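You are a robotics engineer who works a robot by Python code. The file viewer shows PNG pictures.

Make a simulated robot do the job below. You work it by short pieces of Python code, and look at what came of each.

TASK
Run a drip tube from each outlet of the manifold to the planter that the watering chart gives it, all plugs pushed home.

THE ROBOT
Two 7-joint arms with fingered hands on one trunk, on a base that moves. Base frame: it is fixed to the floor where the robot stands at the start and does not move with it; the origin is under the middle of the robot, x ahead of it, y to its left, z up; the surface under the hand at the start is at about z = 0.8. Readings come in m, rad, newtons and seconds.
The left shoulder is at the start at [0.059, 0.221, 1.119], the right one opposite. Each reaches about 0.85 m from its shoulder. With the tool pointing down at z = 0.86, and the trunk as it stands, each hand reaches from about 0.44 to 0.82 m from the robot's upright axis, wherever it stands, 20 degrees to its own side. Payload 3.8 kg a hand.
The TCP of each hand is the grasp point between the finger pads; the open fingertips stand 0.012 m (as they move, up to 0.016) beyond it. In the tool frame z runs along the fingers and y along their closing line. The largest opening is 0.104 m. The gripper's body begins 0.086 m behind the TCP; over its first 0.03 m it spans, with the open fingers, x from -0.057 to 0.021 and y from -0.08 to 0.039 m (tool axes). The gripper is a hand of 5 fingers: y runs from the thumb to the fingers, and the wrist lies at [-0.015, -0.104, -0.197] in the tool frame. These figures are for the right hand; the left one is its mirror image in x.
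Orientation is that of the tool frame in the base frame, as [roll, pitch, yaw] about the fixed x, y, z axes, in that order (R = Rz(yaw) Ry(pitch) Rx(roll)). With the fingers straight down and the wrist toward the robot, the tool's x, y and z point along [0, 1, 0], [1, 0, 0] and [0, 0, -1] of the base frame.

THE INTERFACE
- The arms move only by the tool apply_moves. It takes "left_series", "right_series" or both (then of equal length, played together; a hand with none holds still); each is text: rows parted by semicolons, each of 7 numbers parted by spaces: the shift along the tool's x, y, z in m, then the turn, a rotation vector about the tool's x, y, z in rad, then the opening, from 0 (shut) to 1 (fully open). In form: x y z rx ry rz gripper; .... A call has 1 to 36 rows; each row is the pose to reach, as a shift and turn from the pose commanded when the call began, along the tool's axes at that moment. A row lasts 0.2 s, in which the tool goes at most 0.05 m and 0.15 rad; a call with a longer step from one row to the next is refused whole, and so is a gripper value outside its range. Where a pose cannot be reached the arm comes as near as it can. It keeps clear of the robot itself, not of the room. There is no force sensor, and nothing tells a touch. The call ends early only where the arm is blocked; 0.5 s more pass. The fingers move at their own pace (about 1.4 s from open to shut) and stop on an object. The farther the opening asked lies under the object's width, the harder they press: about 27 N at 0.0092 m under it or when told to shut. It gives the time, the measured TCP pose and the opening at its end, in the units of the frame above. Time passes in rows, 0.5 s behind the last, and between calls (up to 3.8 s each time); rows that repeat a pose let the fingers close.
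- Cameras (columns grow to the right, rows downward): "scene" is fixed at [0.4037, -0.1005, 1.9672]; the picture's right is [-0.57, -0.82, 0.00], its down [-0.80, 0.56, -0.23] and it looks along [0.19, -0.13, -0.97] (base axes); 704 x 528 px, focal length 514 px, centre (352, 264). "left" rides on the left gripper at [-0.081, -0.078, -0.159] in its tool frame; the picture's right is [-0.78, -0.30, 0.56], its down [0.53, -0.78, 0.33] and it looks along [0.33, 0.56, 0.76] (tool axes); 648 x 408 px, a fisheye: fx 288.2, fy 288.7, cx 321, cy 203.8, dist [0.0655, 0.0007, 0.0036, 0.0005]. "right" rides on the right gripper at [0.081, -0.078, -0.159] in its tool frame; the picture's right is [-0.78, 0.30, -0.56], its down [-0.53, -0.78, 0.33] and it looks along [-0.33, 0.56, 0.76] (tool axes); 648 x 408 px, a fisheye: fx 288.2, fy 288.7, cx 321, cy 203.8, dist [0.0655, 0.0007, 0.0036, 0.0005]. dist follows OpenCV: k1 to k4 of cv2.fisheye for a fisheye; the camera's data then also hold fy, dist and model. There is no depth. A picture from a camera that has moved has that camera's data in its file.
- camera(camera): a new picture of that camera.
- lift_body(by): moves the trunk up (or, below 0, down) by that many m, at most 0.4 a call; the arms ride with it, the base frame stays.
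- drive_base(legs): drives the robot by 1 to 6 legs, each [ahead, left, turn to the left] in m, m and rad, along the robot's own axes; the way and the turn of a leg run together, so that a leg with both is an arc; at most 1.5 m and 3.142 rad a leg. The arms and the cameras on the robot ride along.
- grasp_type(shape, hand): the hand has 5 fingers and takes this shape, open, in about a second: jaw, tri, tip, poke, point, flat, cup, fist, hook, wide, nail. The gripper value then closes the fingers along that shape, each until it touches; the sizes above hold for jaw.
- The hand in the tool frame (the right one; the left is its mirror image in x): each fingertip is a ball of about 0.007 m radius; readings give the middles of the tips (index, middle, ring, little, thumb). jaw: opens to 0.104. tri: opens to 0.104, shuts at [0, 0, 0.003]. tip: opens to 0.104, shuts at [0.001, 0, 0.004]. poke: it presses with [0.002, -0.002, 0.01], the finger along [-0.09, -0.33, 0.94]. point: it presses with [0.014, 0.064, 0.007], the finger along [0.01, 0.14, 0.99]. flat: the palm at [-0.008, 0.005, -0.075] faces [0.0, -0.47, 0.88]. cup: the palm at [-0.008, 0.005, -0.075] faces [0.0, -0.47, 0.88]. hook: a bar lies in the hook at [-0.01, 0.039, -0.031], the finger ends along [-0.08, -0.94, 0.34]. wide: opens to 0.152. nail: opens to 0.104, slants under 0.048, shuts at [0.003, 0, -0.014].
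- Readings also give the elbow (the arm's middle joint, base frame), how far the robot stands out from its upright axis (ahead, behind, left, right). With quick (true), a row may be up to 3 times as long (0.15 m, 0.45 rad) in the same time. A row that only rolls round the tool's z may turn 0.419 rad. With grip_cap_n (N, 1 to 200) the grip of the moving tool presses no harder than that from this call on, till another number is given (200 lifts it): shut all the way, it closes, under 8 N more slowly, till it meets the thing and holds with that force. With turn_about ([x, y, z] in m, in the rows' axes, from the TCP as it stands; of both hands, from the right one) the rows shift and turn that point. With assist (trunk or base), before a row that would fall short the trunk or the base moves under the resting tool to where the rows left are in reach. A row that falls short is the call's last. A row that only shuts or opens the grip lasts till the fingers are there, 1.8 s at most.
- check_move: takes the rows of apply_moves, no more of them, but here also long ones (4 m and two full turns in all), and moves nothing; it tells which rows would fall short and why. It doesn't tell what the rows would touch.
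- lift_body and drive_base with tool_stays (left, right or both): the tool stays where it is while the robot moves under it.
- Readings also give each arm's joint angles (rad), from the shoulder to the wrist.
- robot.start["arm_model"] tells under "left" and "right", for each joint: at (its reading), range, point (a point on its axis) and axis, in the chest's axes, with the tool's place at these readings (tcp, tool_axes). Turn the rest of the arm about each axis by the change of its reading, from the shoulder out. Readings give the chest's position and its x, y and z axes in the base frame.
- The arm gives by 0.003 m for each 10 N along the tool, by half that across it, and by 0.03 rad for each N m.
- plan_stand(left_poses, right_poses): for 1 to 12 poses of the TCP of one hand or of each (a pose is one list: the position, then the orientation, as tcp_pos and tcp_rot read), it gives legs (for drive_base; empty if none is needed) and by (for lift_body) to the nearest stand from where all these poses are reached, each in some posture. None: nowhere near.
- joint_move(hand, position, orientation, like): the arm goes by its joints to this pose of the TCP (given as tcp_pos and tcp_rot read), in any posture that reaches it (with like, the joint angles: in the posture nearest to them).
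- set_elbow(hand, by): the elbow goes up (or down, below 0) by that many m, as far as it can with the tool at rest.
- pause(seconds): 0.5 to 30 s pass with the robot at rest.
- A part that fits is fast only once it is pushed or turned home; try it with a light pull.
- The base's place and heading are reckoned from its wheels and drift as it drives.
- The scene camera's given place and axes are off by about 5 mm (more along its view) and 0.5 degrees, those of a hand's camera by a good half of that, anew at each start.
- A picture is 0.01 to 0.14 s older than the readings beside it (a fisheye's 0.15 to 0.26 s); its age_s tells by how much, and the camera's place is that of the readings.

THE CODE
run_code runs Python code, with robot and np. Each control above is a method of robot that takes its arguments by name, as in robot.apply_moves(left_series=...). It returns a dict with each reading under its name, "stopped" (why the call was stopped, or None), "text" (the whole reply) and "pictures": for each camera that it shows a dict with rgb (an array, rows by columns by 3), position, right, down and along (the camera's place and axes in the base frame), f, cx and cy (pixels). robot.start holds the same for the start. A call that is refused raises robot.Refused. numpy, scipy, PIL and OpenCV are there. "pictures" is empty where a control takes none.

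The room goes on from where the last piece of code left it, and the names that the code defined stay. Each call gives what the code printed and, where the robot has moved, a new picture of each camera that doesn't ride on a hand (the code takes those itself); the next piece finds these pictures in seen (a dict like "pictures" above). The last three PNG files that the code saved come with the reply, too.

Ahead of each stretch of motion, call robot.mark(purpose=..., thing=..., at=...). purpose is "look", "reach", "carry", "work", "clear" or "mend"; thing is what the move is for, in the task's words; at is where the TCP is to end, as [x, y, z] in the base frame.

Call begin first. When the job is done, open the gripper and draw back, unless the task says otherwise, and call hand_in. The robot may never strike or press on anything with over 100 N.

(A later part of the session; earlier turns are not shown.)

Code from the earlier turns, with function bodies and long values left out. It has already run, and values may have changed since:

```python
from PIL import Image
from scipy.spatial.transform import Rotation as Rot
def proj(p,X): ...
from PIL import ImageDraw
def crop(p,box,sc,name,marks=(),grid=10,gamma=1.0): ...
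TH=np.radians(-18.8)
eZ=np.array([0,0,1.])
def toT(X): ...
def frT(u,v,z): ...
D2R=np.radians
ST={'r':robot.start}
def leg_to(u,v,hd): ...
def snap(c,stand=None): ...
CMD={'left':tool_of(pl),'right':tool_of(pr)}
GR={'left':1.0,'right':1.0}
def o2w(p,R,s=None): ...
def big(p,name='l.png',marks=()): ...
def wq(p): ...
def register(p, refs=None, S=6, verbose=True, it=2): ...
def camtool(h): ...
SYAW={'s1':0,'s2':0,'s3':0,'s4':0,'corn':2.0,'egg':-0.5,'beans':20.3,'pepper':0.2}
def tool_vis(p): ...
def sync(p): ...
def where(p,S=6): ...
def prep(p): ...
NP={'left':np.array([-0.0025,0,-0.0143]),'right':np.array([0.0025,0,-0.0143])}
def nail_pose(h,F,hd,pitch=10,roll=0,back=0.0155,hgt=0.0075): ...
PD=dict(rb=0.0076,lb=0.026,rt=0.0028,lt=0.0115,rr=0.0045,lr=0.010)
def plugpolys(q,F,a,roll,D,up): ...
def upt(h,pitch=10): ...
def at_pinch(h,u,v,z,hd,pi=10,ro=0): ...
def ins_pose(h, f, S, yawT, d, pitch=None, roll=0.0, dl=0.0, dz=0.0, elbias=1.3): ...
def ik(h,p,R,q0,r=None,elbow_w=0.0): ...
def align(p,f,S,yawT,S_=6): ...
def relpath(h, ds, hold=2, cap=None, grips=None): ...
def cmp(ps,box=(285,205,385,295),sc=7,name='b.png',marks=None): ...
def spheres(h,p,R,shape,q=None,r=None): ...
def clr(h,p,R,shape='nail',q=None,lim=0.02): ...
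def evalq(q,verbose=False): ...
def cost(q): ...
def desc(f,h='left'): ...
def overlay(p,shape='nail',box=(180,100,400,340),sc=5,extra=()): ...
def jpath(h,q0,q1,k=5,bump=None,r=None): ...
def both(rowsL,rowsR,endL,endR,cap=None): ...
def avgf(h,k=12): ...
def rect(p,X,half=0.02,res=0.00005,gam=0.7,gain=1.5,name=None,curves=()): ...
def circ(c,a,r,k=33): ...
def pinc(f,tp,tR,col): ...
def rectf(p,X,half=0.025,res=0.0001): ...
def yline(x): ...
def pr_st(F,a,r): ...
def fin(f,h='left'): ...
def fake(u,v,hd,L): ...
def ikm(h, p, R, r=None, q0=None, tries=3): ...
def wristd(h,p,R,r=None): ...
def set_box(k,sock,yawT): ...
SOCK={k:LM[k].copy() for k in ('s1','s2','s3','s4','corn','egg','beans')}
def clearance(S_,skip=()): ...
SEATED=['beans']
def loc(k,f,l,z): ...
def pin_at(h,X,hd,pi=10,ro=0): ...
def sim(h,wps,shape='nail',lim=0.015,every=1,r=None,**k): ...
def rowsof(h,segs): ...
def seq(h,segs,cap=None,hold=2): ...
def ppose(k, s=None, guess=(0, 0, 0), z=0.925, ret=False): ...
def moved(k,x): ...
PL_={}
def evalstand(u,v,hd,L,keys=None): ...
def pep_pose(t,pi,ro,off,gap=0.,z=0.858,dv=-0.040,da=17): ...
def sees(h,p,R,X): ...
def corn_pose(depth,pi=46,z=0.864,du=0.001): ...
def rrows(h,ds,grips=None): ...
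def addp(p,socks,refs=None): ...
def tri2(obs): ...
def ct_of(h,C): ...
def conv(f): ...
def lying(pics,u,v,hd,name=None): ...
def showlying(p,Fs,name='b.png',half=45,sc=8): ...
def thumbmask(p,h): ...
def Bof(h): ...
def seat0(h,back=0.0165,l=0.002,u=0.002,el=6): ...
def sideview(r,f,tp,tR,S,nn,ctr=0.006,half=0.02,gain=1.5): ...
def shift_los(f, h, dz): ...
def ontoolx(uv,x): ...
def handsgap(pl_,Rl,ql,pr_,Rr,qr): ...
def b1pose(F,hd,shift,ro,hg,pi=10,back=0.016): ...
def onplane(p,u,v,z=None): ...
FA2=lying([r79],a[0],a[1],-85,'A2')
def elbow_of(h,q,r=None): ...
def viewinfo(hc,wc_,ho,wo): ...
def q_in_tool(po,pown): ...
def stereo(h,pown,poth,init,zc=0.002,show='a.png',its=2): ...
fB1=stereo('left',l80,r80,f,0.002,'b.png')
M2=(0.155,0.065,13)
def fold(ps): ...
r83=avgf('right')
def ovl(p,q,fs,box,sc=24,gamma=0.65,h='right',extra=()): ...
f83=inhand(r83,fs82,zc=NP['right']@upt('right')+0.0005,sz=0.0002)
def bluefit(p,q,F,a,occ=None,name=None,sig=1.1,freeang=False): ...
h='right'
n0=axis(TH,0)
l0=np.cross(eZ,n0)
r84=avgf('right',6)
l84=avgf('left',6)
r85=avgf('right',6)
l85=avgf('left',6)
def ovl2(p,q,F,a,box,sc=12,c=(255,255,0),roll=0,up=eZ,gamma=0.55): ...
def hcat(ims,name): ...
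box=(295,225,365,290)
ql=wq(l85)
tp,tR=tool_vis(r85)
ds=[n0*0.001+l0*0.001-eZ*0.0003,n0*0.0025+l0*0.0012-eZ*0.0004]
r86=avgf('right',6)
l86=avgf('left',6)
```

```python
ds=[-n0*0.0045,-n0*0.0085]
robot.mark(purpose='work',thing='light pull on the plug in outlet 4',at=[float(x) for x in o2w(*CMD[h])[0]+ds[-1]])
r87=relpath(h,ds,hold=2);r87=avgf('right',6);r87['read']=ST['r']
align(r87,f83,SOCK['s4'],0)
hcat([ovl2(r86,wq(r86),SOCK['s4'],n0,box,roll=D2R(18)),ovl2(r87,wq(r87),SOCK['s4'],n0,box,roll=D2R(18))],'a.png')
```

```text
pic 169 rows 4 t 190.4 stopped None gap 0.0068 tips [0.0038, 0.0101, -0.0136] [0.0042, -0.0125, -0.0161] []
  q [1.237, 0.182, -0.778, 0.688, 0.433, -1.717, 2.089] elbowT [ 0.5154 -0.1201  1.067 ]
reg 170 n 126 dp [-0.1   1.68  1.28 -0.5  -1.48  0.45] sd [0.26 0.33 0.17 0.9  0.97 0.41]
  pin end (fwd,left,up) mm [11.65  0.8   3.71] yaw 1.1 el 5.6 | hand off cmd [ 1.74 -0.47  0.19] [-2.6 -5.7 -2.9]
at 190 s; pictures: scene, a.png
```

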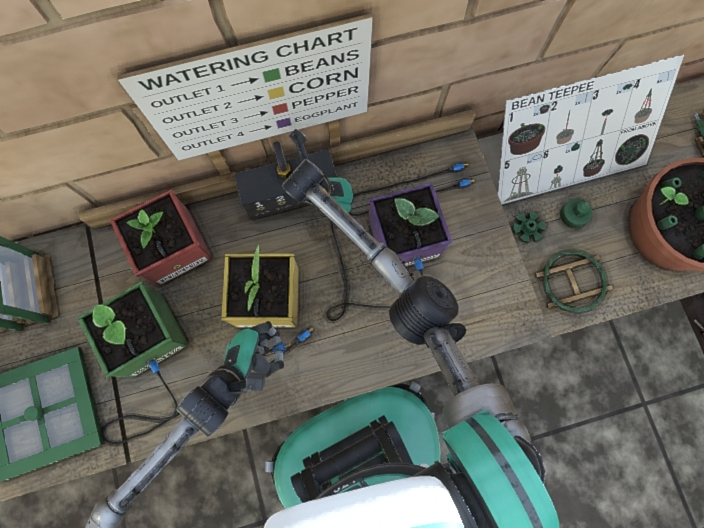

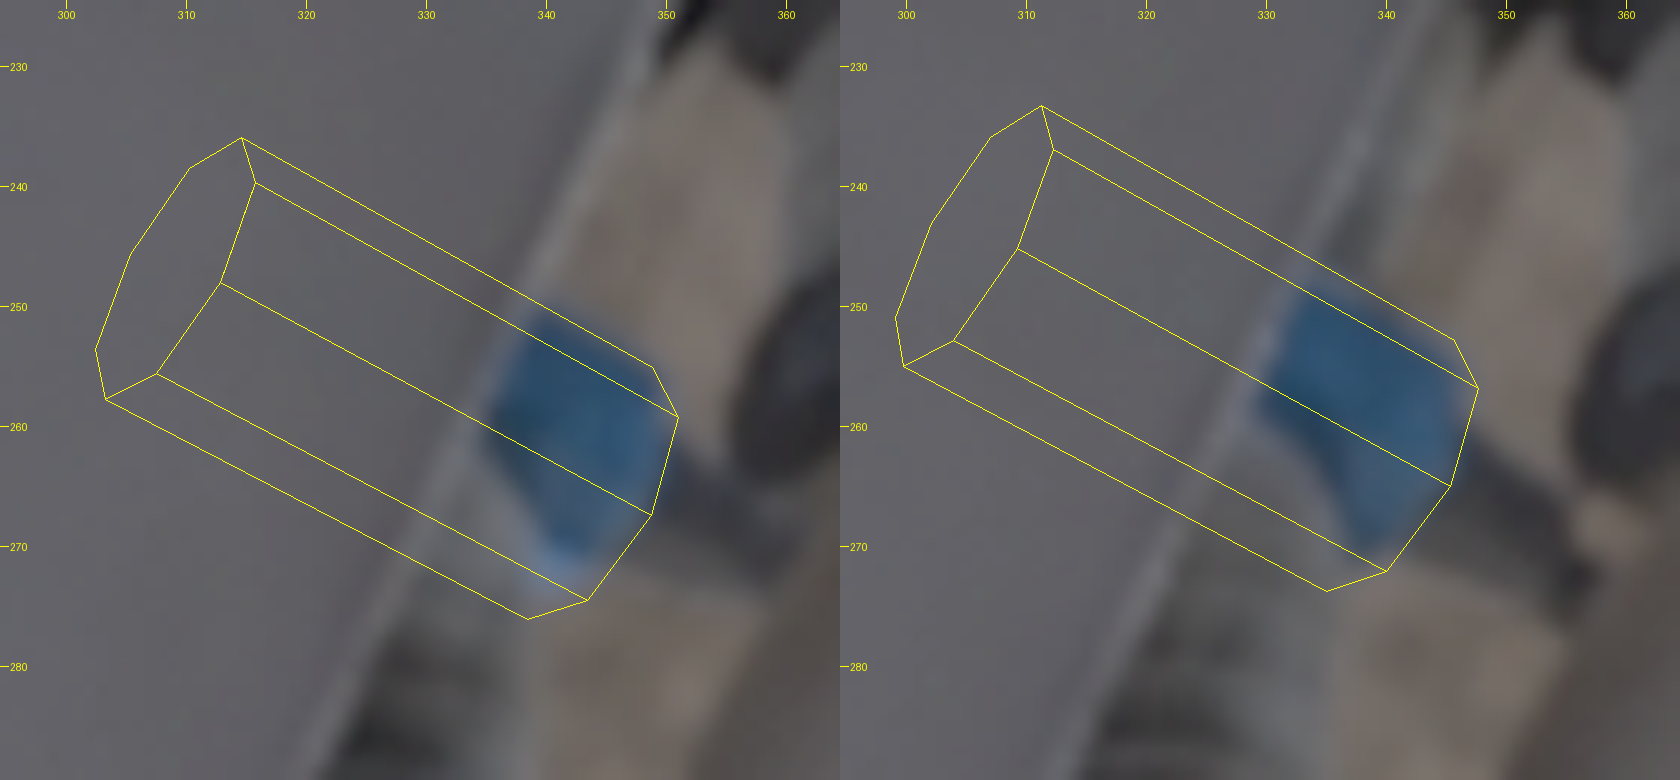

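```python
SEATED.append('s4');SYAW['s4']=0
for k in ('s1','s2','s3'): PL_[k]=('left',)+ins_pose('left',fB1,SOCK[k],0,-0.016,roll=30,elbias=0)
PL_['pep']=('left',)+ins_pose('left',fB1,SOCK['pepper'],13,-0.012,roll=3,elbias=0)
PL_['pep0']=('left',)+ins_pose('left',fB1,SOCK['pepper'],13,0.03,roll=3,elbias=0)
PL_['corn']=('left',)+ins_pose('left',fB1,SOCK['corn'],-16,-0.012,roll=10,elbias=0)
PL_['corn0']=('left',)+ins_pose('left',fB1,SOCK['corn'],-16,0.03,roll=10,elbias=0)
PL_['A2']=('left',)+nail_pose('left',*FA2,10,0,0.016,0.006)
PL_['B2']=('left',)+nail_pose('left',frT(0.54,0.05,0.81),TH+D2R(-45),10,0,0.016,0.006)
PL_['park']=('right',)+at_pinch('right',0.50,-0.26,0.90,130,20,-20)
PL_['Lwait']=('left',)+o2w(*CMD['left'])
ks=['s1','s2','s3','pep','pep0','corn','corn0','A2','B2','D1','D2','park','Lwait']
for st in [(0.15,-0.23,-15,0.05),(0.15,-0.2,-15,0.05),(0.15,-0.18,-10,0.05),(0.16,-0.2,-22,0.05)]: evalstand(*st,keys=ks)
evalstand(*M2,0.05,keys=['park'])
```

```text
(0.15, -0.23, -15, 0.05) [ 0.25 -0.03  1.17] s1:0.62/6 s2:0.61/6 s3:0.60/6 pep:0.59/6 corn:0.34/4 A2:0.46/2 B2:-0.03/4 D1:0.57/2 D2:0.70/2 Lwait:0.21/2 pep0:0.56/6 corn0:0.23/4 park:0.31/4
(0.15, -0.2, -15, 0.05) [0.25 0.   1.17] s1:0.61/6 s2:0.61/6 s3:0.60/6 pep:0.56/6 corn:0.28/4 A2:0.44/2 B2:-0.05/4 D1:0.43/2 D2:0.59/2 Lwait:0.21/2 pep0:0.52/6 corn0:0.17/4 park:0.30/4
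(0.15, -0.18, -10, 0.05) [0.23 0.03 1.17] s1:0.61/6 s2:0.60/6 s3:0.60/6 pep:0.55/6 corn:0.31/4 A2:0.47/2 B2:0.02/4 D1:-3.71/2 D2:0.32/2 Lwait:0.30/4 pep0:0.52/6 corn0:0.18/4 park:0.23/4
(0.16, -0.2, -22, 0.05) [ 0.28 -0.01  1.17] s1:0.63/6 s2:0.62/6 s3:0.60/6 pep:0.58/6 corn:0.20/4 A2:0.42/2 B2:-0.22/4 D1:0.73/2 D2:0.82/2 Lwait:-0.05/2 pep0:0.61/6 corn0:0.09/4 park:0.36/4
(0.155, 0.065, 13, 0.05) [0.15 0.29 1.17] park:0.42/2
at 190 s; pictures: none, as the robot has not moved
```

```python
h='right';p0,R0=o2w(*CMD[h]);pA=p0+n0*0.0015
park=at_pinch('right',0.50,-0.27,0.90,125,22,-20)
wOut=[(pA-n0*0.014+eZ*0.030,R0),at_pinch(h,0.76,-0.015,0.94,25,10,12),at_pinch(h,0.655,-0.09,1.015,70,15,0),at_pinch(h,0.55,-0.20,0.98,105,20,-12),park]
sim(h,wOut,shape='nail',lim=0.02)
R2=(0.15,-0.225,-15);r_=fake(*R2,0.05)
qr=np.array([0.6,1.3,-0.8,2.2,1.2,-0.7,0.5]);qr,e=ik('right',*park,qr,r_);print('park at R2',np.round(qr,2),e,np.round(toT(park[0]+park[1]@camtool('right')['position']),3))
Bs=spheres('right',*park,'nail',qr,r_)
for k in ['s1','s3','corn0','A2','B2','D1','D2']:
    _,p,R=PL_[k];sc,q,j=ikm('left',p,R,r=r_);A=spheres('left',p,R,'nail',q,r_);d=np.linalg.norm(A[:,None,:3]-Bs[None,:,:3],axis=2)-A[:,None,3]-Bs[None,:,3]
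    X=p+R@NP['left'];print(k,np.round(q,2),round(d.min(),3),np.round(elbow_of('left',q,r_)[0],2),sees('right',*park,X),np.round(proj(camtool('right'),park[1].T@(X-park[0]))))
X=SOCK['egg']-n0*0.01;print('egg',sees('right',*park,X),np.round(proj(camtool('right'),park[1].T@(X-park[0]))))
```

```text
rows 23 right hand would fall short: row 16, 17, 18 (row 16: joint 4 at its end (1 is at the shoulder); short by 0.01 m and 0.035 rad; another posture of the arm reaches the last pose; with assist the robot looks for a place from which the rows are in reach)
0 [ 0.828 -0.021  0.882] [ 1.21  0.24 -0.76  0.86  0.45 -1.83  2.11] 0.0 {'wall': (18.9, 20), 'plug_s4': (11.5, 0)}
1 [ 0.815 -0.02   0.899] [ 1.17  0.3  -0.77  1.04  0.46 -1.9   2.09] 0.0 {}
2 [ 0.8   -0.018  0.912] [ 1.13  0.36 -0.78  1.21  0.47 -1.94  2.06] 0.0 {}
3 [ 0.784 -0.017  0.924] [ 1.09  0.42 -0.79  1.37  0.47 -1.96  2.03] 0.0 {}
4 [ 0.768 -0.015  0.934] [ 1.07  0.47 -0.8   1.51  0.48 -1.98  1.99] 0.0 {}
5 [ 0.753 -0.015  0.945] [ 1.04  0.53 -0.8   1.63  0.49 -1.98  1.94] 0.0 {}
6 [ 0.739 -0.019  0.958] [ 1.02  0.59 -0.8   1.76  0.51 -1.98  1.89] 0.0 {}
7 [ 0.725 -0.027  0.972] [ 1.    0.67 -0.78  1.87  0.54 -1.96  1.83] 0.0 {}
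8 [ 0.711 -0.037  0.985] [ 0.97  0.75 -0.75  1.99  0.58 -1.92  1.76] 0.0 {}
9 [ 0.697 -0.05   0.997] [ 0.94  0.85 -0.71  2.09  0.63 -1.87  1.68] 0.0 {}
10 [ 0.683 -0.064  1.007] [ 0.89  0.96 -0.65  2.19  0.69 -1.79  1.61] 0.0 {}
11 [ 0.668 -0.078  1.013] [ 0.82  1.09 -0.58  2.27  0.77 -1.68  1.54] 0.0 {}
12 [ 0.653 -0.092  1.015] [ 0.72  1.26 -0.51  2.36  0.85 -1.51  1.5 ] 0.0 {}
13 [ 0.636 -0.107  1.013] [ 0.68  1.56 -0.54  2.43  0.96 -1.19  1.51] 0.0 {}
14 [ 0.618 -0.125  1.01 ] [ 0.73  1.83 -0.69  2.49  1.   -0.86  1.48] 0.0 {}
15 [ 0.599 -0.144  1.004] [ 0.76  2.03 -0.83  2.51  1.03 -0.56  1.38] 0.16 {}
16 [ 0.582 -0.163  0.997] [ 0.63  2.24 -0.86  2.51  0.95 -0.21  1.39] 0.23 {}
17 [ 0.565 -0.182  0.989] [ 0.63  2.33 -1.01  2.5   0.88  0.01  1.32] 0.0 {}
18 [ 0.55  -0.201  0.98 ] [ 0.6   2.37 -1.11  2.45  0.79  0.21  1.26] 0.0 {}
19 [ 0.536 -0.218  0.966] [ 0.57  2.35 -1.2   2.38  0.71  0.39  1.2 ] 0.0 {}
20 [ 0.523 -0.236  0.947] [ 0.55  2.3  -1.29  2.29  0.63  0.54  1.13] 0.0 {}
21 [ 0.511 -0.253  0.924] [ 0.53  2.22 -1.36  2.17  0.57  0.67  1.07] 0.0 {}
22 [ 0.5  -0.27  0.9 ] [ 0.51  2.13 -1.41  2.05  0.51  0.8   1.01] 0.0 {}
park at R2 [ 0.64  0.82 -1.02  2.23  0.95 -0.66  0.32] 2.804327456848608e-05 [ 0.387 -0.323  1.024]
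s1 [ 1.32  0.95 -1.25  0.84  1.27 -1.39  1.79] 0.358 [0.48 0.14 1.11] True [310.  82.]
s3 [ 1.4   0.87 -1.4   1.    1.3  -1.4   2.04] 0.331 [0.5  0.12 1.12] True [340. 102.]
corn0 [ 1.09  2.04 -1.52  2.29  0.91 -1.14  2.15] 0.353 [0.24 0.26 1.23] True [162.  63.]
A2 [ 0.51  2.11 -1.68  1.88  1.21  0.39  0.77] 0.458 [0.27 0.25 1.29] True [125.  80.]
B2 [ 1.08  1.73 -1.84  2.49  0.17 -1.25  2.37] 0.189 [0.31 0.26 1.18] True [176. 128.]
D1 [ 1.34  0.15 -1.5   0.77  0.74 -0.89  1.29] 0.095 [ 0.52 -0.08  1.07] False [488. 245.]
D2 [ 1.3   0.28 -1.51  1.08  0.64 -1.01  1.46] 0.082 [ 0.52 -0.04  1.06] False [481. 255.]
egg False [348. 174.]
at 190 s; pictures: scene
```

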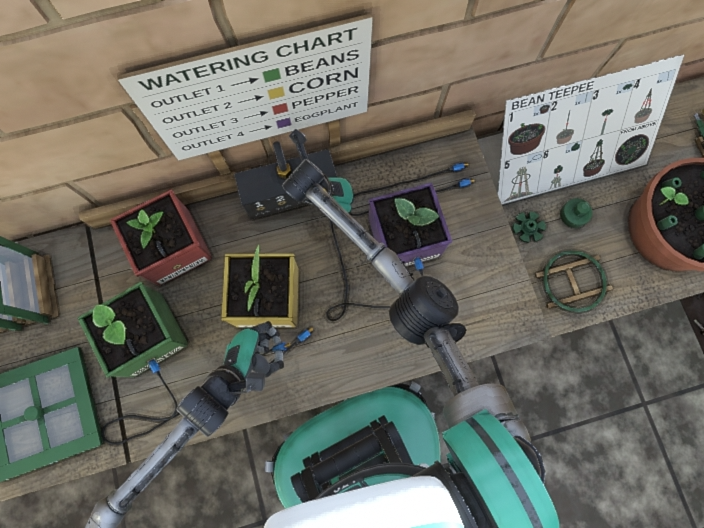

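```python
wOut=[(pA-n0*0.014+eZ*0.028,R0),at_pinch(h,0.765,-0.015,0.935,28,12,10),at_pinch(h,0.69,-0.07,1.005,62,18,0),at_pinch(h,0.645,-0.15,1.02,88,20,-5)]
sim(h,wOut,shape='nail',lim=0.02)
q=np.array(ST['r']['right_joint angles'])
for w in wOut: q,_=ik(h,*w,q)
ql=np.array(ST['r']['left_joint angles']);wl=o2w(*CMD['left'])
for t in (0.25,0.5,0.75,1):
    r_=fake(M2[0]+(R2[0]-M2[0])*t,M2[1]+(R2[1]-M2[1])*t,M2[2]+(R2[2]-M2[2])*t,0.05);q,e1=ik(h,*wOut[-1],q,r_);ql,e2=ik('left',*wl,ql,r_);print(np.round(q,2),round(e1,2),np.round(ql,2),round(e2,2))
print(leg_to(*R2))
```

```text
rows 16 every row is in reach
0 [ 0.83  -0.021  0.876] [ 1.21  0.23 -0.76  0.83  0.45 -1.81  2.11] 0.0 {'manifold': (17.8, 4), 'wall': (16.6, 20), 'plug_s4': (7.4, 0)}
1 [ 0.82  -0.02   0.891] [ 1.18  0.28 -0.77  0.98  0.45 -1.87  2.11] 0.0 {'plug_s4': (18.2, 0)}
2 [ 0.809 -0.019  0.903] [ 1.14  0.34 -0.78  1.14  0.46 -1.91  2.08] 0.0 {}
3 [ 0.795 -0.018  0.913] [ 1.1   0.4  -0.8   1.3   0.46 -1.93  2.04] 0.0 {}
4 [ 0.781 -0.016  0.923] [ 1.07  0.46 -0.81  1.44  0.46 -1.93  2.  ] 0.0 {}
5 [ 0.766 -0.015  0.934] [ 1.04  0.52 -0.83  1.59  0.46 -1.93  1.95] 0.0 {}
6 [ 0.751 -0.018  0.949] [ 1.02  0.59 -0.82  1.73  0.47 -1.92  1.89] 0.0 {}
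7 [ 0.735 -0.027  0.966] [ 0.99  0.69 -0.8   1.88  0.51 -1.88  1.82] 0.0 {}
8 [ 0.719 -0.04   0.982] [ 0.95  0.8  -0.76  2.01  0.55 -1.83  1.75] 0.0 {}
9 [ 0.704 -0.055  0.996] [ 0.9   0.92 -0.71  2.13  0.61 -1.75  1.67] 0.0 {}
10 [ 0.69  -0.07   1.005] [ 0.84  1.06 -0.64  2.23  0.68 -1.63  1.6 ] 0.0 {}
11 [ 0.678 -0.086  1.011] [ 0.76  1.22 -0.57  2.29  0.79 -1.46  1.54] 0.0 {}
12 [ 0.667 -0.103  1.015] [ 0.7   1.43 -0.54  2.33  0.91 -1.24  1.49] 0.0 {}
13 [ 0.658 -0.121  1.018] [ 0.07  1.22  0.16  2.35  0.91 -1.29  1.2 ] 0.0 {}
14 [ 0.651 -0.137  1.02 ] [-0.07  1.11  0.36  2.36  0.96 -1.29  0.99] 0.0 {}
15 [ 0.645 -0.15   1.02 ] [-0.14  1.03  0.48  2.35  1.02 -1.29  0.83] 0.0 {}
[ 0.43  0.65 -0.09  2.32  0.68 -1.6   0.82] 0.0 [ 1.    1.41 -1.09  2.39  1.25 -0.75  1.12] 0.0
[ 0.68  0.39 -0.47  2.18  0.47 -1.65  0.88] 0.0 [ 1.07  1.84 -1.24  2.38  1.7  -0.53  0.67] 0.0
[ 0.83  0.12 -0.72  1.98  0.33 -1.63  0.93] 0.0 [ 1.34  2.14 -1.55  2.28  2.11 -0.61  0.13] 0.0
[ 0.92 -0.15 -0.9   1.73  0.24 -1.57  0.98] 0.0 [ 1.5   2.36 -1.69  2.09  2.28 -0.82 -0.19] 0.0
[0.002, -0.295, -0.465]
at 190 s; pictures: scene
```

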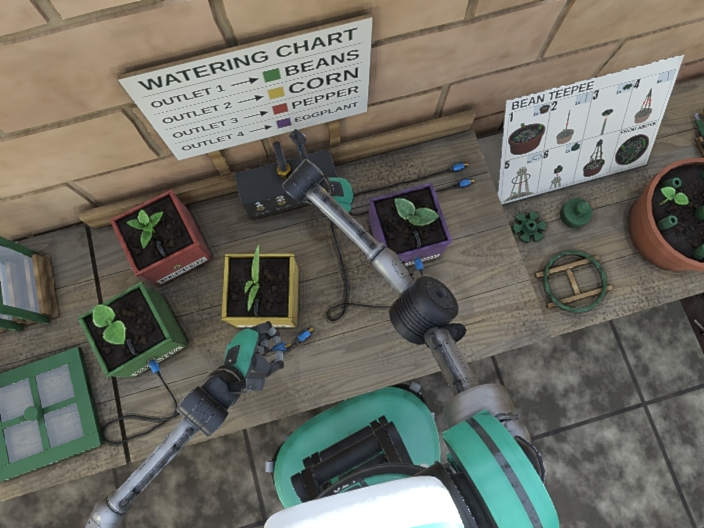

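```python
wOut=[(pA-n0*0.014+eZ*0.028,R0),at_pinch(h,0.765,-0.015,0.935,28,12,10),at_pinch(h,0.69,-0.08,1.005,64,18,0),at_pinch(h,0.64,-0.23,1.02,98,20,-8)]
sim(h,wOut,shape='nail',lim=0.02,every=3)
wIn=[at_pinch('left',0.535,0.085,0.955,-75,24,16),at_pinch('left',0.615,0.03,0.935,-52,13,18)]
sim('left',wIn,shape='nail0',lim=0.025)
q=np.array(ST['r']['right_joint angles']);ql=np.array(ST['r']['left_joint angles'])
for w in wOut: q,_=ik(h,*w,q)
for w in wIn: ql,_=ik('left',*w,ql)
for t in (0,0.25,0.5,0.75,1):
    r_=fake(M2[0]+(R2[0]-M2[0])*t,M2[1]+(R2[1]-M2[1])*t,M2[2]+(R2[2]-M2[2])*t,0.05);q,e1=ik(h,*wOut[-1],q,r_);ql,e2=ik('left',*wIn[-1],ql,r_)
    A=spheres('left',*wIn[-1],'nail',ql,r_);B=spheres('right',*wOut[-1],'nail',q,r_);d=np.linalg.norm(A[:,None,:3]-B[None,:,:3],axis=2)-A[:,None,3]-B[None,:,3]
    print(np.round(q,2),round(e1,2),np.round(ql,2),round(e2,2),round(d.min(),3),{k:round(float(v.min())*1000,1) for k,v in clearance(np.vstack([A,B])).items() if v.min()<0.025})
```

```text
rows 18 every row is in reach
0 [ 0.831 -0.021  0.876] [ 1.21  0.23 -0.76  0.83  0.45 -1.81  2.11] 0.0 {'manifold': (17.6, 4), 'wall': (16.4, 20), 'plug_s4': (7.1, 0)}
3 [ 0.797 -0.018  0.912] [ 1.11  0.39 -0.79  1.28  0.46 -1.92  2.05] 0.0 {}
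6 [ 0.755 -0.016  0.944] [ 1.02  0.57 -0.83  1.69  0.47 -1.92  1.91] 0.0 {}
9 [ 0.71  -0.053  0.991] [ 0.92  0.89 -0.72  2.09  0.6  -1.77  1.69] 0.0 {}
12 [ 0.674 -0.11   1.011] [ 0.7   1.43 -0.55  2.31  0.9  -1.23  1.48] 0.0 {}
15 [ 0.65  -0.187  1.019] [-0.18  0.94  0.59  2.28  1.1  -1.29  0.62] 0.0 {}
17 [ 0.64 -0.23  1.02] [-0.23  0.85  0.75  2.18  1.29 -1.32  0.27] 0.0 {}
rows 7 every row is in reach
0 [0.529 0.138 0.958] [ 1.06  0.88 -1.15  2.32  0.93 -1.12  1.42] 0.0 {'corn_plant': (17.1, 12)}
1 [0.53  0.116 0.957] [ 1.11  0.74 -1.19  2.29  0.87 -1.29  1.56] 0.0 {'corn_plant': (18.1, 12)}
2 [0.533 0.093 0.956] [ 1.16  0.59 -1.23  2.23  0.85 -1.46  1.7 ] 0.0 {}
3 [0.542 0.072 0.953] [ 1.2   0.44 -1.26  2.13  0.82 -1.6   1.82] 0.0 {}
4 [0.564 0.053 0.947] [ 1.24  0.3  -1.29  1.98  0.81 -1.68  1.9 ] 0.0 {'corn': (19.4, 9)}
5 [0.592 0.039 0.94 ] [ 1.27  0.18 -1.3   1.8   0.8  -1.72  1.94] 0.0 {'corn': (16.7, 9)}
6 [0.615 0.03  0.935] [ 1.29  0.09 -1.31  1.65  0.8  -1.73  1.95] 0.0 {'corn': (16.9, 9)}
[ 0.01  0.61  0.75  2.21  1.14 -1.59  0.17] 0.0 [ 1.31  0.07 -1.32  1.65  0.81 -1.73  1.95] 0.0 0.178 {'corn': 18.7}
[ 0.25  0.6   0.3   2.25  0.95 -1.55  0.36] 0.0 [ 1.26  0.45 -1.24  1.91  0.85 -1.74  1.94] 0.0 0.178 {'corn': 18.7}
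[ 0.5   0.44 -0.12  2.21  0.72 -1.58  0.48] 0.0 [ 1.18  0.85 -1.15  2.12  0.92 -1.67  1.91] 0.0 0.178 {'corn': 18.7}
[ 0.67  0.23 -0.44  2.09  0.53 -1.57  0.56] 0.0 [ 1.12  1.3  -1.09  2.26  1.04 -1.47  1.84] 0.0 0.178 {'corn': 18.7}
[ 0.78 -0.01 -0.68  1.9   0.4  -1.52  0.62] 0.0 [ 1.13  1.78 -1.19  2.32  1.19 -1.18  1.7 ] 0.0 0.178 {'corn': 18.7}
at 190 s; pictures: scene
```

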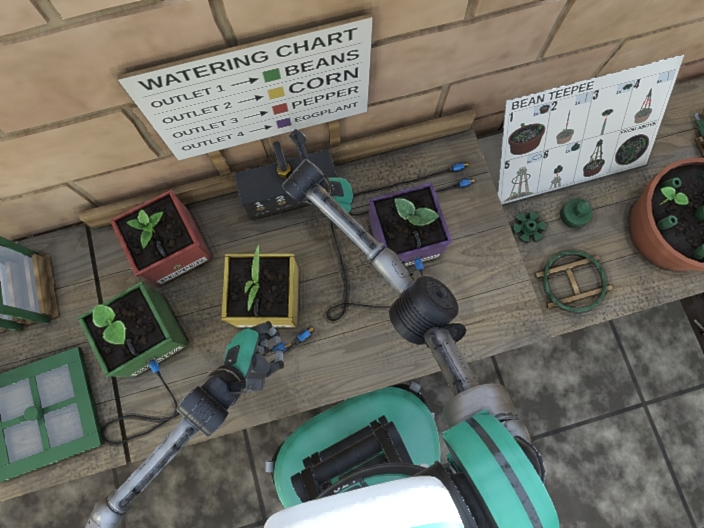

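```python
rr,er=rowsof('right',[([(pA,R0)],dict(n=1,ease=False)),0.28,([(pA-n0*0.006+eZ*0.011,R0)],dict(n=1,ease=False)),(wOut,{})])
rl,el=rowsof('left',[(wIn,{})]);k0=len(rr)-len(rl)+2;rl=[np.r_[np.zeros(6),GR['left']]]*k0+rl
ql=np.array(ST['r']['left_joint angles']);qr=np.array(ST['r']['right_joint angles']);gaps=[]
def rowpose(h,row): p,R=CMD[h];return o2w(p+R@row[:3],R@Rot.from_rotvec(row[3:6]).as_matrix())
for i in range(len(rl)):
    a=rowpose('left',rl[i]);b=rowpose('right',rr[min(i,len(rr)-1)]);ql,_=ik('left',*a,ql);qr,_=ik('right',*b,qr);gaps.append(round(handsgap(*a,ql,*b,qr),3))
print(gaps)
if min(gaps)>0.06:
    robot.mark(purpose='clear',thing='plug seated in outlet 4',at=[float(x) for x in wOut[-1][0]])
    l88,r88=both(rl+[rl[-1]],rr,el,er);big(l88,'l.png');big(r88,'r.png')
```

```text
[np.float64(0.194), np.float64(0.194), np.float64(0.197), np.float64(0.202), np.float64(0.202), np.float64(0.195), np.float64(0.182), np.float64(0.172), np.float64(0.167), np.float64(0.171), np.float64(0.17), np.float64(0.181), np.float64(0.199), np.float64(0.209), np.float64(0.222), np.float64(0.218), np.float64(0.209), np.float64(0.2), np.float64(0.195), np.float64(0.194), np.float64(0.18), np.float64(0.178)]
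pics 171 172 t 196.2 stopped None []
 qR [0.885, 2.065, -0.993, 2.19, 1.963, -0.408, 0.229] qL [1.272, 0.087, -1.299, 1.646, 0.784, -1.737, 1.937]
at 196 s; pictures: scene, l.png, r.png
```

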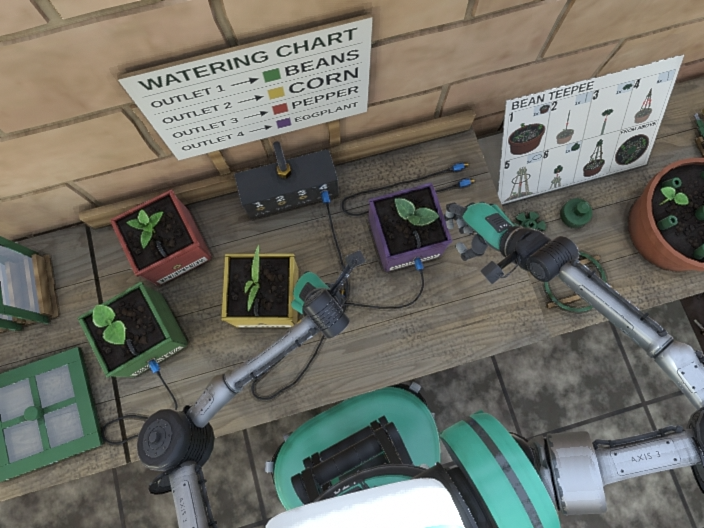

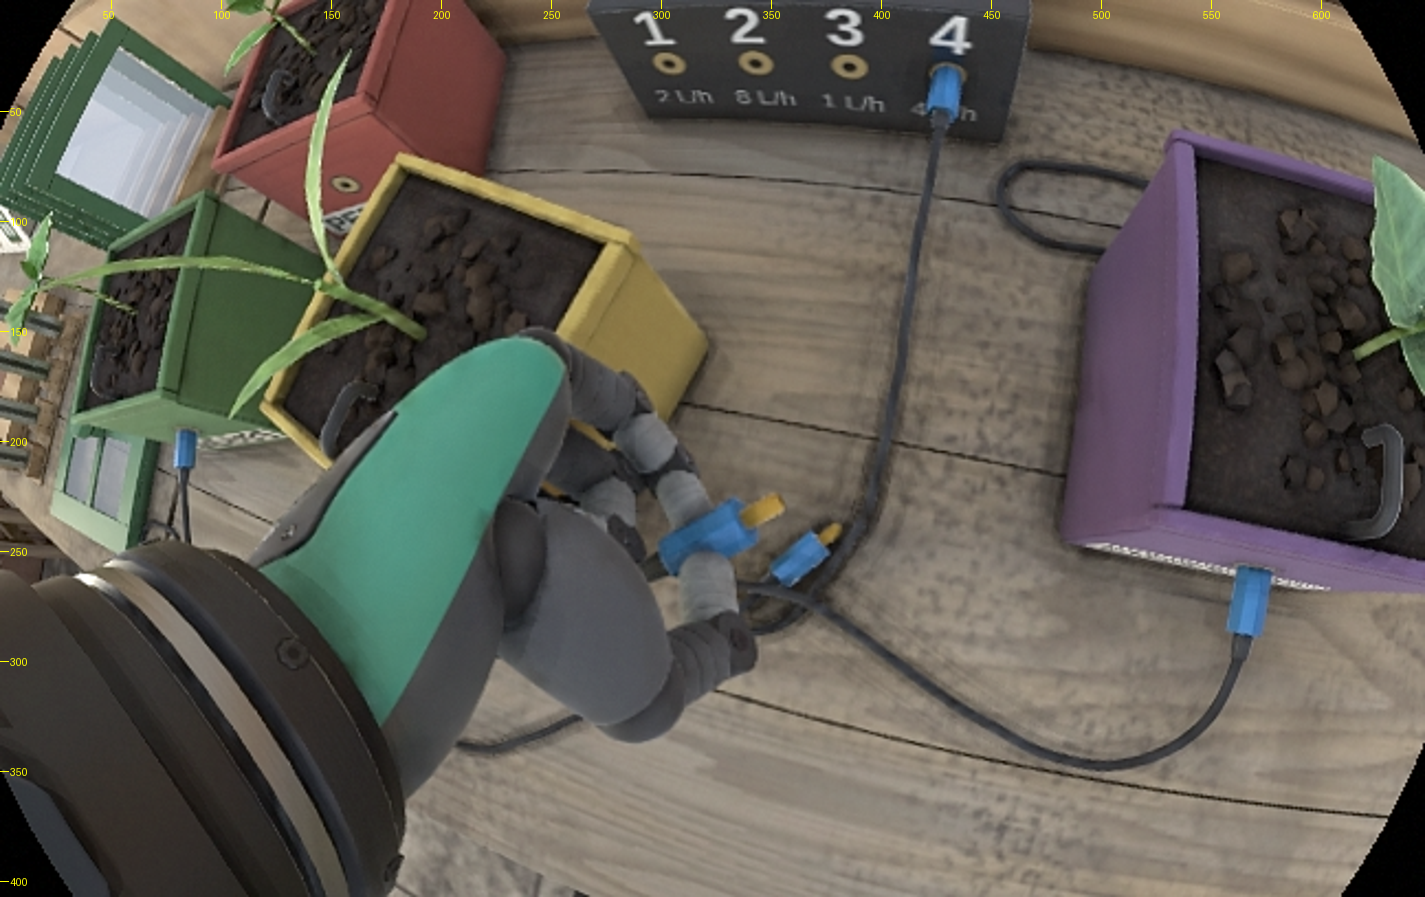

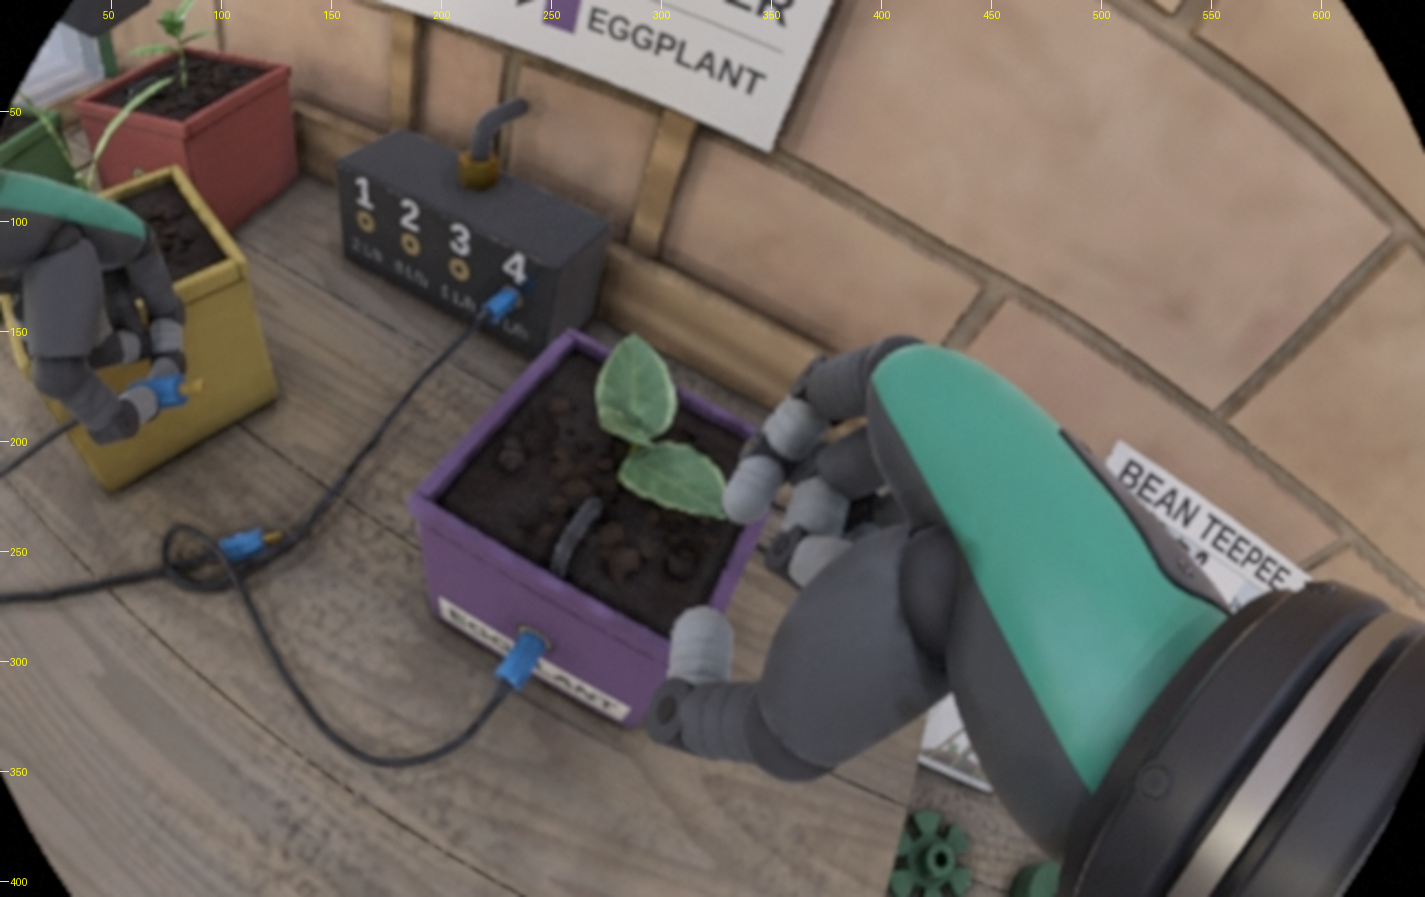

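```python
l88=avgf('left');r88=avgf('right');l88['read']=r88['read']=ST['r'];where(l88);where(r88)
crop(r88,(40,205,160,295),12,'a.png',gamma=0.7);crop(l88,(300,205,420,305),11,'b.png',gamma=0.75);s=snap('scene');crop(s,(220,240,440,420),6,'s.png',gamma=0.8)
```

```text
reg 173 n 927 dp [ 0.15 -0.16  0.12 -1.52 -0.16 -1.08] sd [0.12 0.13 0.05 0.34 0.34 0.18]
  seen tcpT [0.6103 0.0249 0.9212] off cmd (T,mm) [-1.64 -1.72 -0.01] mrad(tool) [ 3.6  0.3 -0.4]
reg 174 n 844 dp [-0.   -1.28  1.72 -0.67 -0.36 -1.64] sd [0.2  0.17 0.14 0.35 0.48 0.31]
  seen tcpT [ 0.6406 -0.227   1.0071] off cmd (T,mm) [-1.02  0.22  1.24] mrad(tool) [ 0.1 -0.8  8.3]
at 196 s; pictures: a.png, b.png, s.png
```

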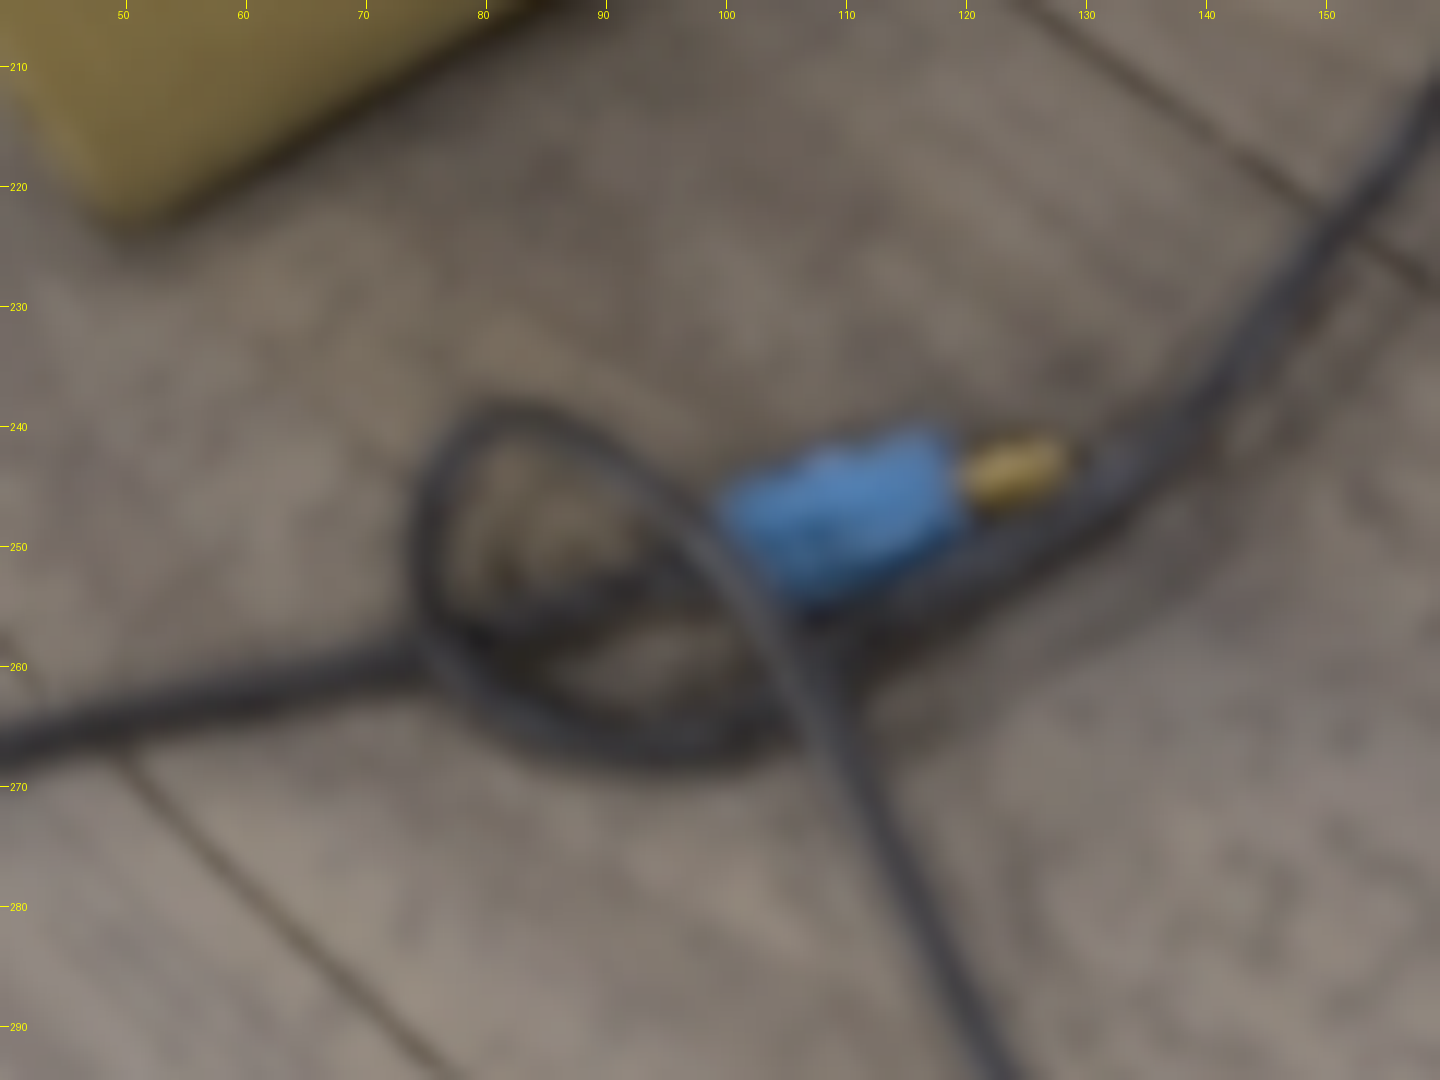

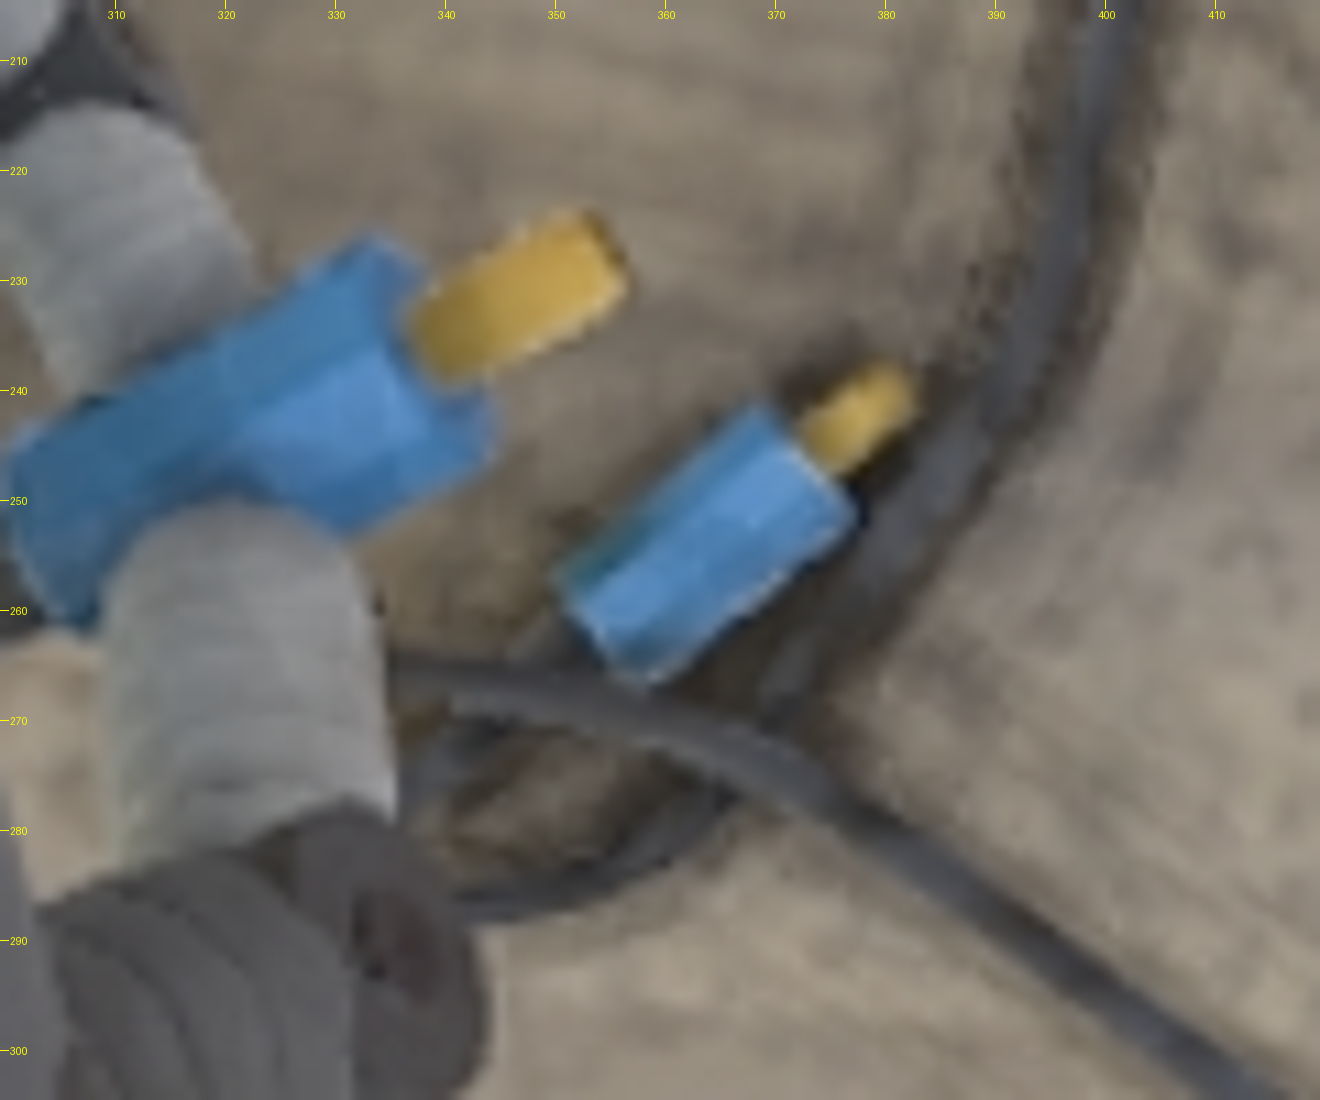

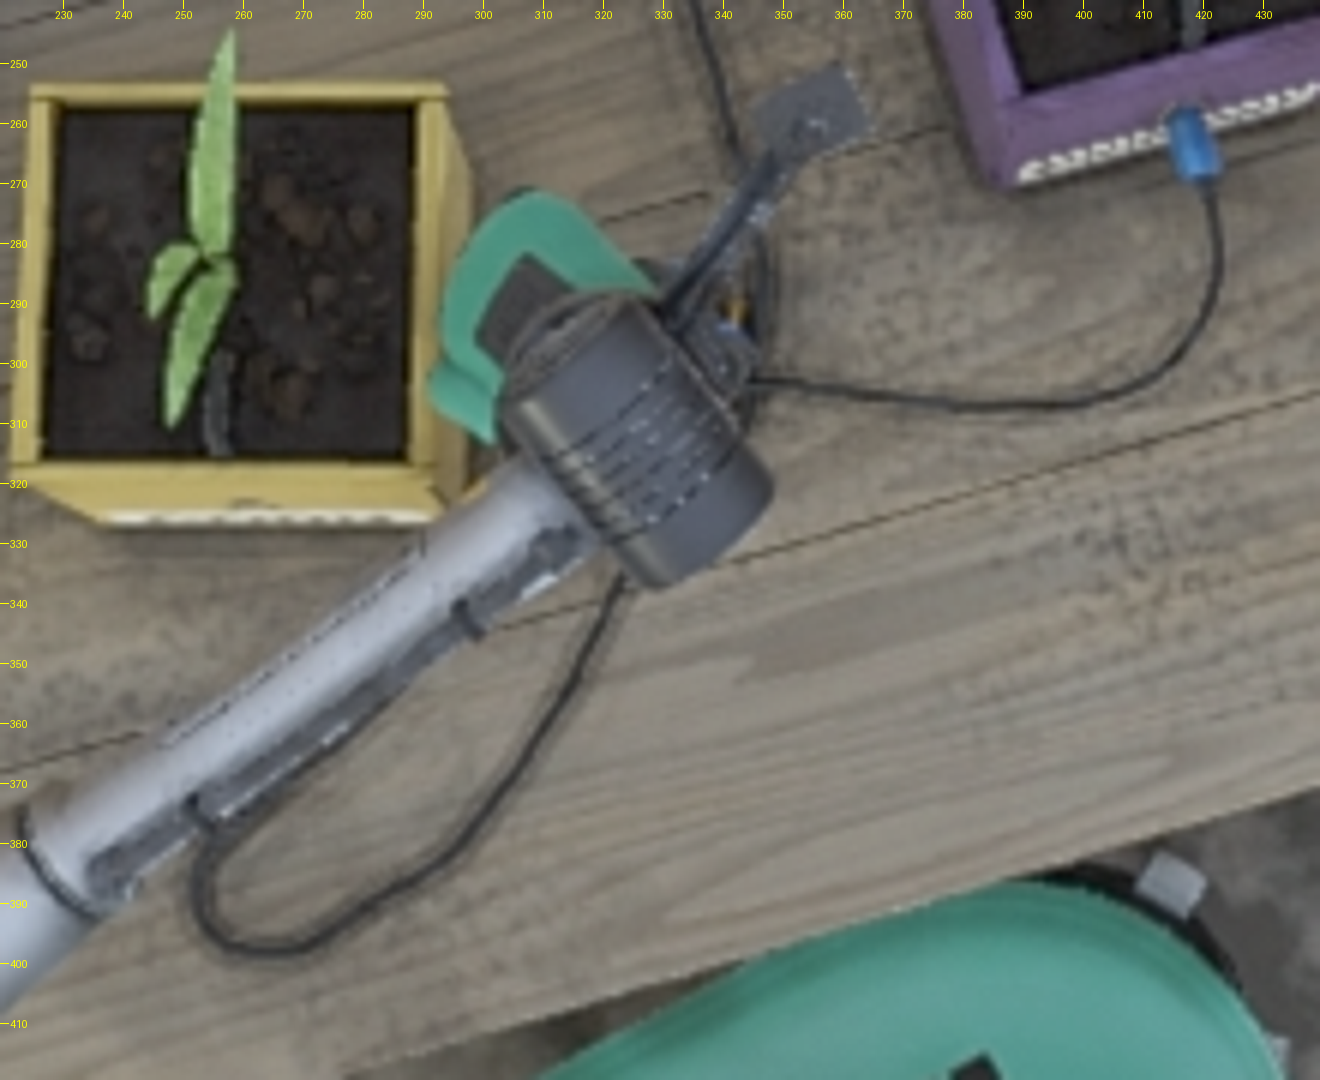

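```python
sync(l88);sync(r88)
a=toT(onplane(l88,372,247));FB2=lying([l88],a[0],a[1],-37,'B2')
ql=np.array(ST['r']['left_joint angles'])
for st in (M2,(0.15,-0.1,0),R2):
  r_=fake(*st,0.05)
  for ro in (0,10,20):
    o=[]
    for d in (0.035,-0.012):
        p,R=ins_pose('left',fB1,SOCK['corn'],-16,d,roll=ro,pitch=5);sc,q,j=ikm('left',p,R,r=r_);o.append(f'{sc:.2f}/{j} {np.round(q,2)}')
    print(st,ro,*o,{k:round(float(v.min())*1000,1) for k,v in clearance(spheres('left',p,R,'nail0',q,r_)).items() if v.min()<0.02})
fB=stereo('left',l88,r88,fB1,0.0004,'a.png')
qlw=wq(l88);hcat([ovl2(l88,qlw,SOCK['s4'],n0,(405,15,455,65),sc=14,gamma=0.8),ovl2(l88,qlw,SOCK['egg'],n0,(543,248,593,298),sc=14,gamma=0.8)],'b.png')
qrw=wq(r88);hcat([ovl2(r88,qrw,SOCK['s4'],n0,(205,115,255,165),sc=14,gamma=0.7),ovl2(r88,qrw,SOCK['egg'],n0,(212,275,262,325),sc=14,gamma=0.7)],'c.png')
```

```text
plug B2 [0.6241 0.0046 0.8082] -36.5
(0.155, 0.065, 13) 0 0.16/7 [ 1.73  0.29 -1.98  1.96  1.15 -1.77  2.82] 0.26/7 [ 1.78  0.18 -2.02  1.77  1.22 -1.68  2.74] {'corn': -0.3, 'corn_plant': -3.7}
(0.155, 0.065, 13) 10 0.26/7 [ 1.67  0.43 -1.88  2.    1.14 -1.68  2.73] 0.34/7 [ 1.73  0.32 -1.92  1.81  1.21 -1.6   2.66] {'corn': 1.0, 'corn_plant': -3.7}
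(0.155, 0.065, 13) 20 0.37/7 [ 1.6   0.56 -1.79  2.02  1.16 -1.59  2.63] 0.44/7 [ 1.66  0.44 -1.83  1.83  1.23 -1.52  2.56] {'corn': 0.9, 'corn_plant': -4.2}
(0.15, -0.1, 0) 0 0.21/4 [ 1.8   1.17 -2.13  2.29  0.84 -1.68  2.56] 0.37/6 [ 1.81  1.03 -2.1   2.13  0.92 -1.64  2.54] {'corn': -0.3, 'corn_plant': -3.7}
(0.15, -0.1, 0) 10 0.23/4 [ 1.7   1.3  -1.96  2.28  0.92 -1.57  2.41] 0.39/4 [ 1.73  1.15 -1.96  2.12  1.   -1.54  2.4 ] {'corn': 1.0, 'corn_plant': -3.7}
(0.15, -0.1, 0) 20 0.27/4 [ 1.39  1.4  -1.59  2.24  1.04 -1.47  2.26] 0.43/4 [ 1.55  1.25 -1.73  2.08  1.1  -1.46  2.26] {'corn': 0.9, 'corn_plant': -4.2}
(0.15, -0.225, -15) 0 0.15/4 [ 1.12  1.99 -1.6   2.35  0.69 -1.31  2.28] 0.27/4 [ 1.08  1.84 -1.48  2.24  0.75 -1.37  2.26] {'corn': -0.3, 'corn_plant': -3.7}
(0.15, -0.225, -15) 10 0.22/4 [ 1.09  2.05 -1.53  2.29  0.92 -1.14  2.13] 0.33/4 [ 1.1   1.9  -1.45  2.18  0.96 -1.23  2.12] {'corn': 1.0, 'corn_plant': -3.7}
(0.15, -0.225, -15) 20 0.31/4 [ 1.15  2.08 -1.54  2.2   1.16 -1.05  1.92] 0.42/4 [ 1.09  1.93 -1.43  2.1   1.19 -1.12  1.95] {'corn': 0.9, 'corn_plant': -4.2}
  inhand 173: pinch->axis(l,u) [-0.9  1. ] back 17.5 yaw -1.3 el 6.0 roll -6 tip(f,l,u) [28.7 -1.6  4.1] cost 0.282
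  other: id 174 axis(l,u) [-0.7  0.9] back 17.3 yaw 0.0 el 3.6 roll -5 tip [28.8 -0.7  2.7] tipsmid [ 1.3 -1.3  0.6] id sd [0.12 0.18 0.17 0.27 0.23 0.27] cost 0.27
  own  : id 173 axis(l,u) [-0.5  0.3] back 17.1 yaw -0.7 el 5.1 roll -5 tip [28.4 -0.9  2.8] tipsmid [ 1.3 -1.3  0.6] i cost 0.29
  other: id 174 axis(l,u) [-0.7  0.9] back 17.3 yaw 0.1 el 3.7 roll -5 tip [28.7 -0.7  2.7] tipsmid [ 1.3 -1.3  0.6] id sd [0.12 0.2  0.18 0.27 0.23 0.27] cost 0.28
  own  : id 173 axis(l,u) [-0.4  0.2] back 17.0 yaw -1.0 el 5.2 roll -5 tip [28.4 -0.9  2.8] tipsmid [ 1.3 -1.3  0.6] i cost 0.29
at 196 s; pictures: a.png, b.png, c.png
```

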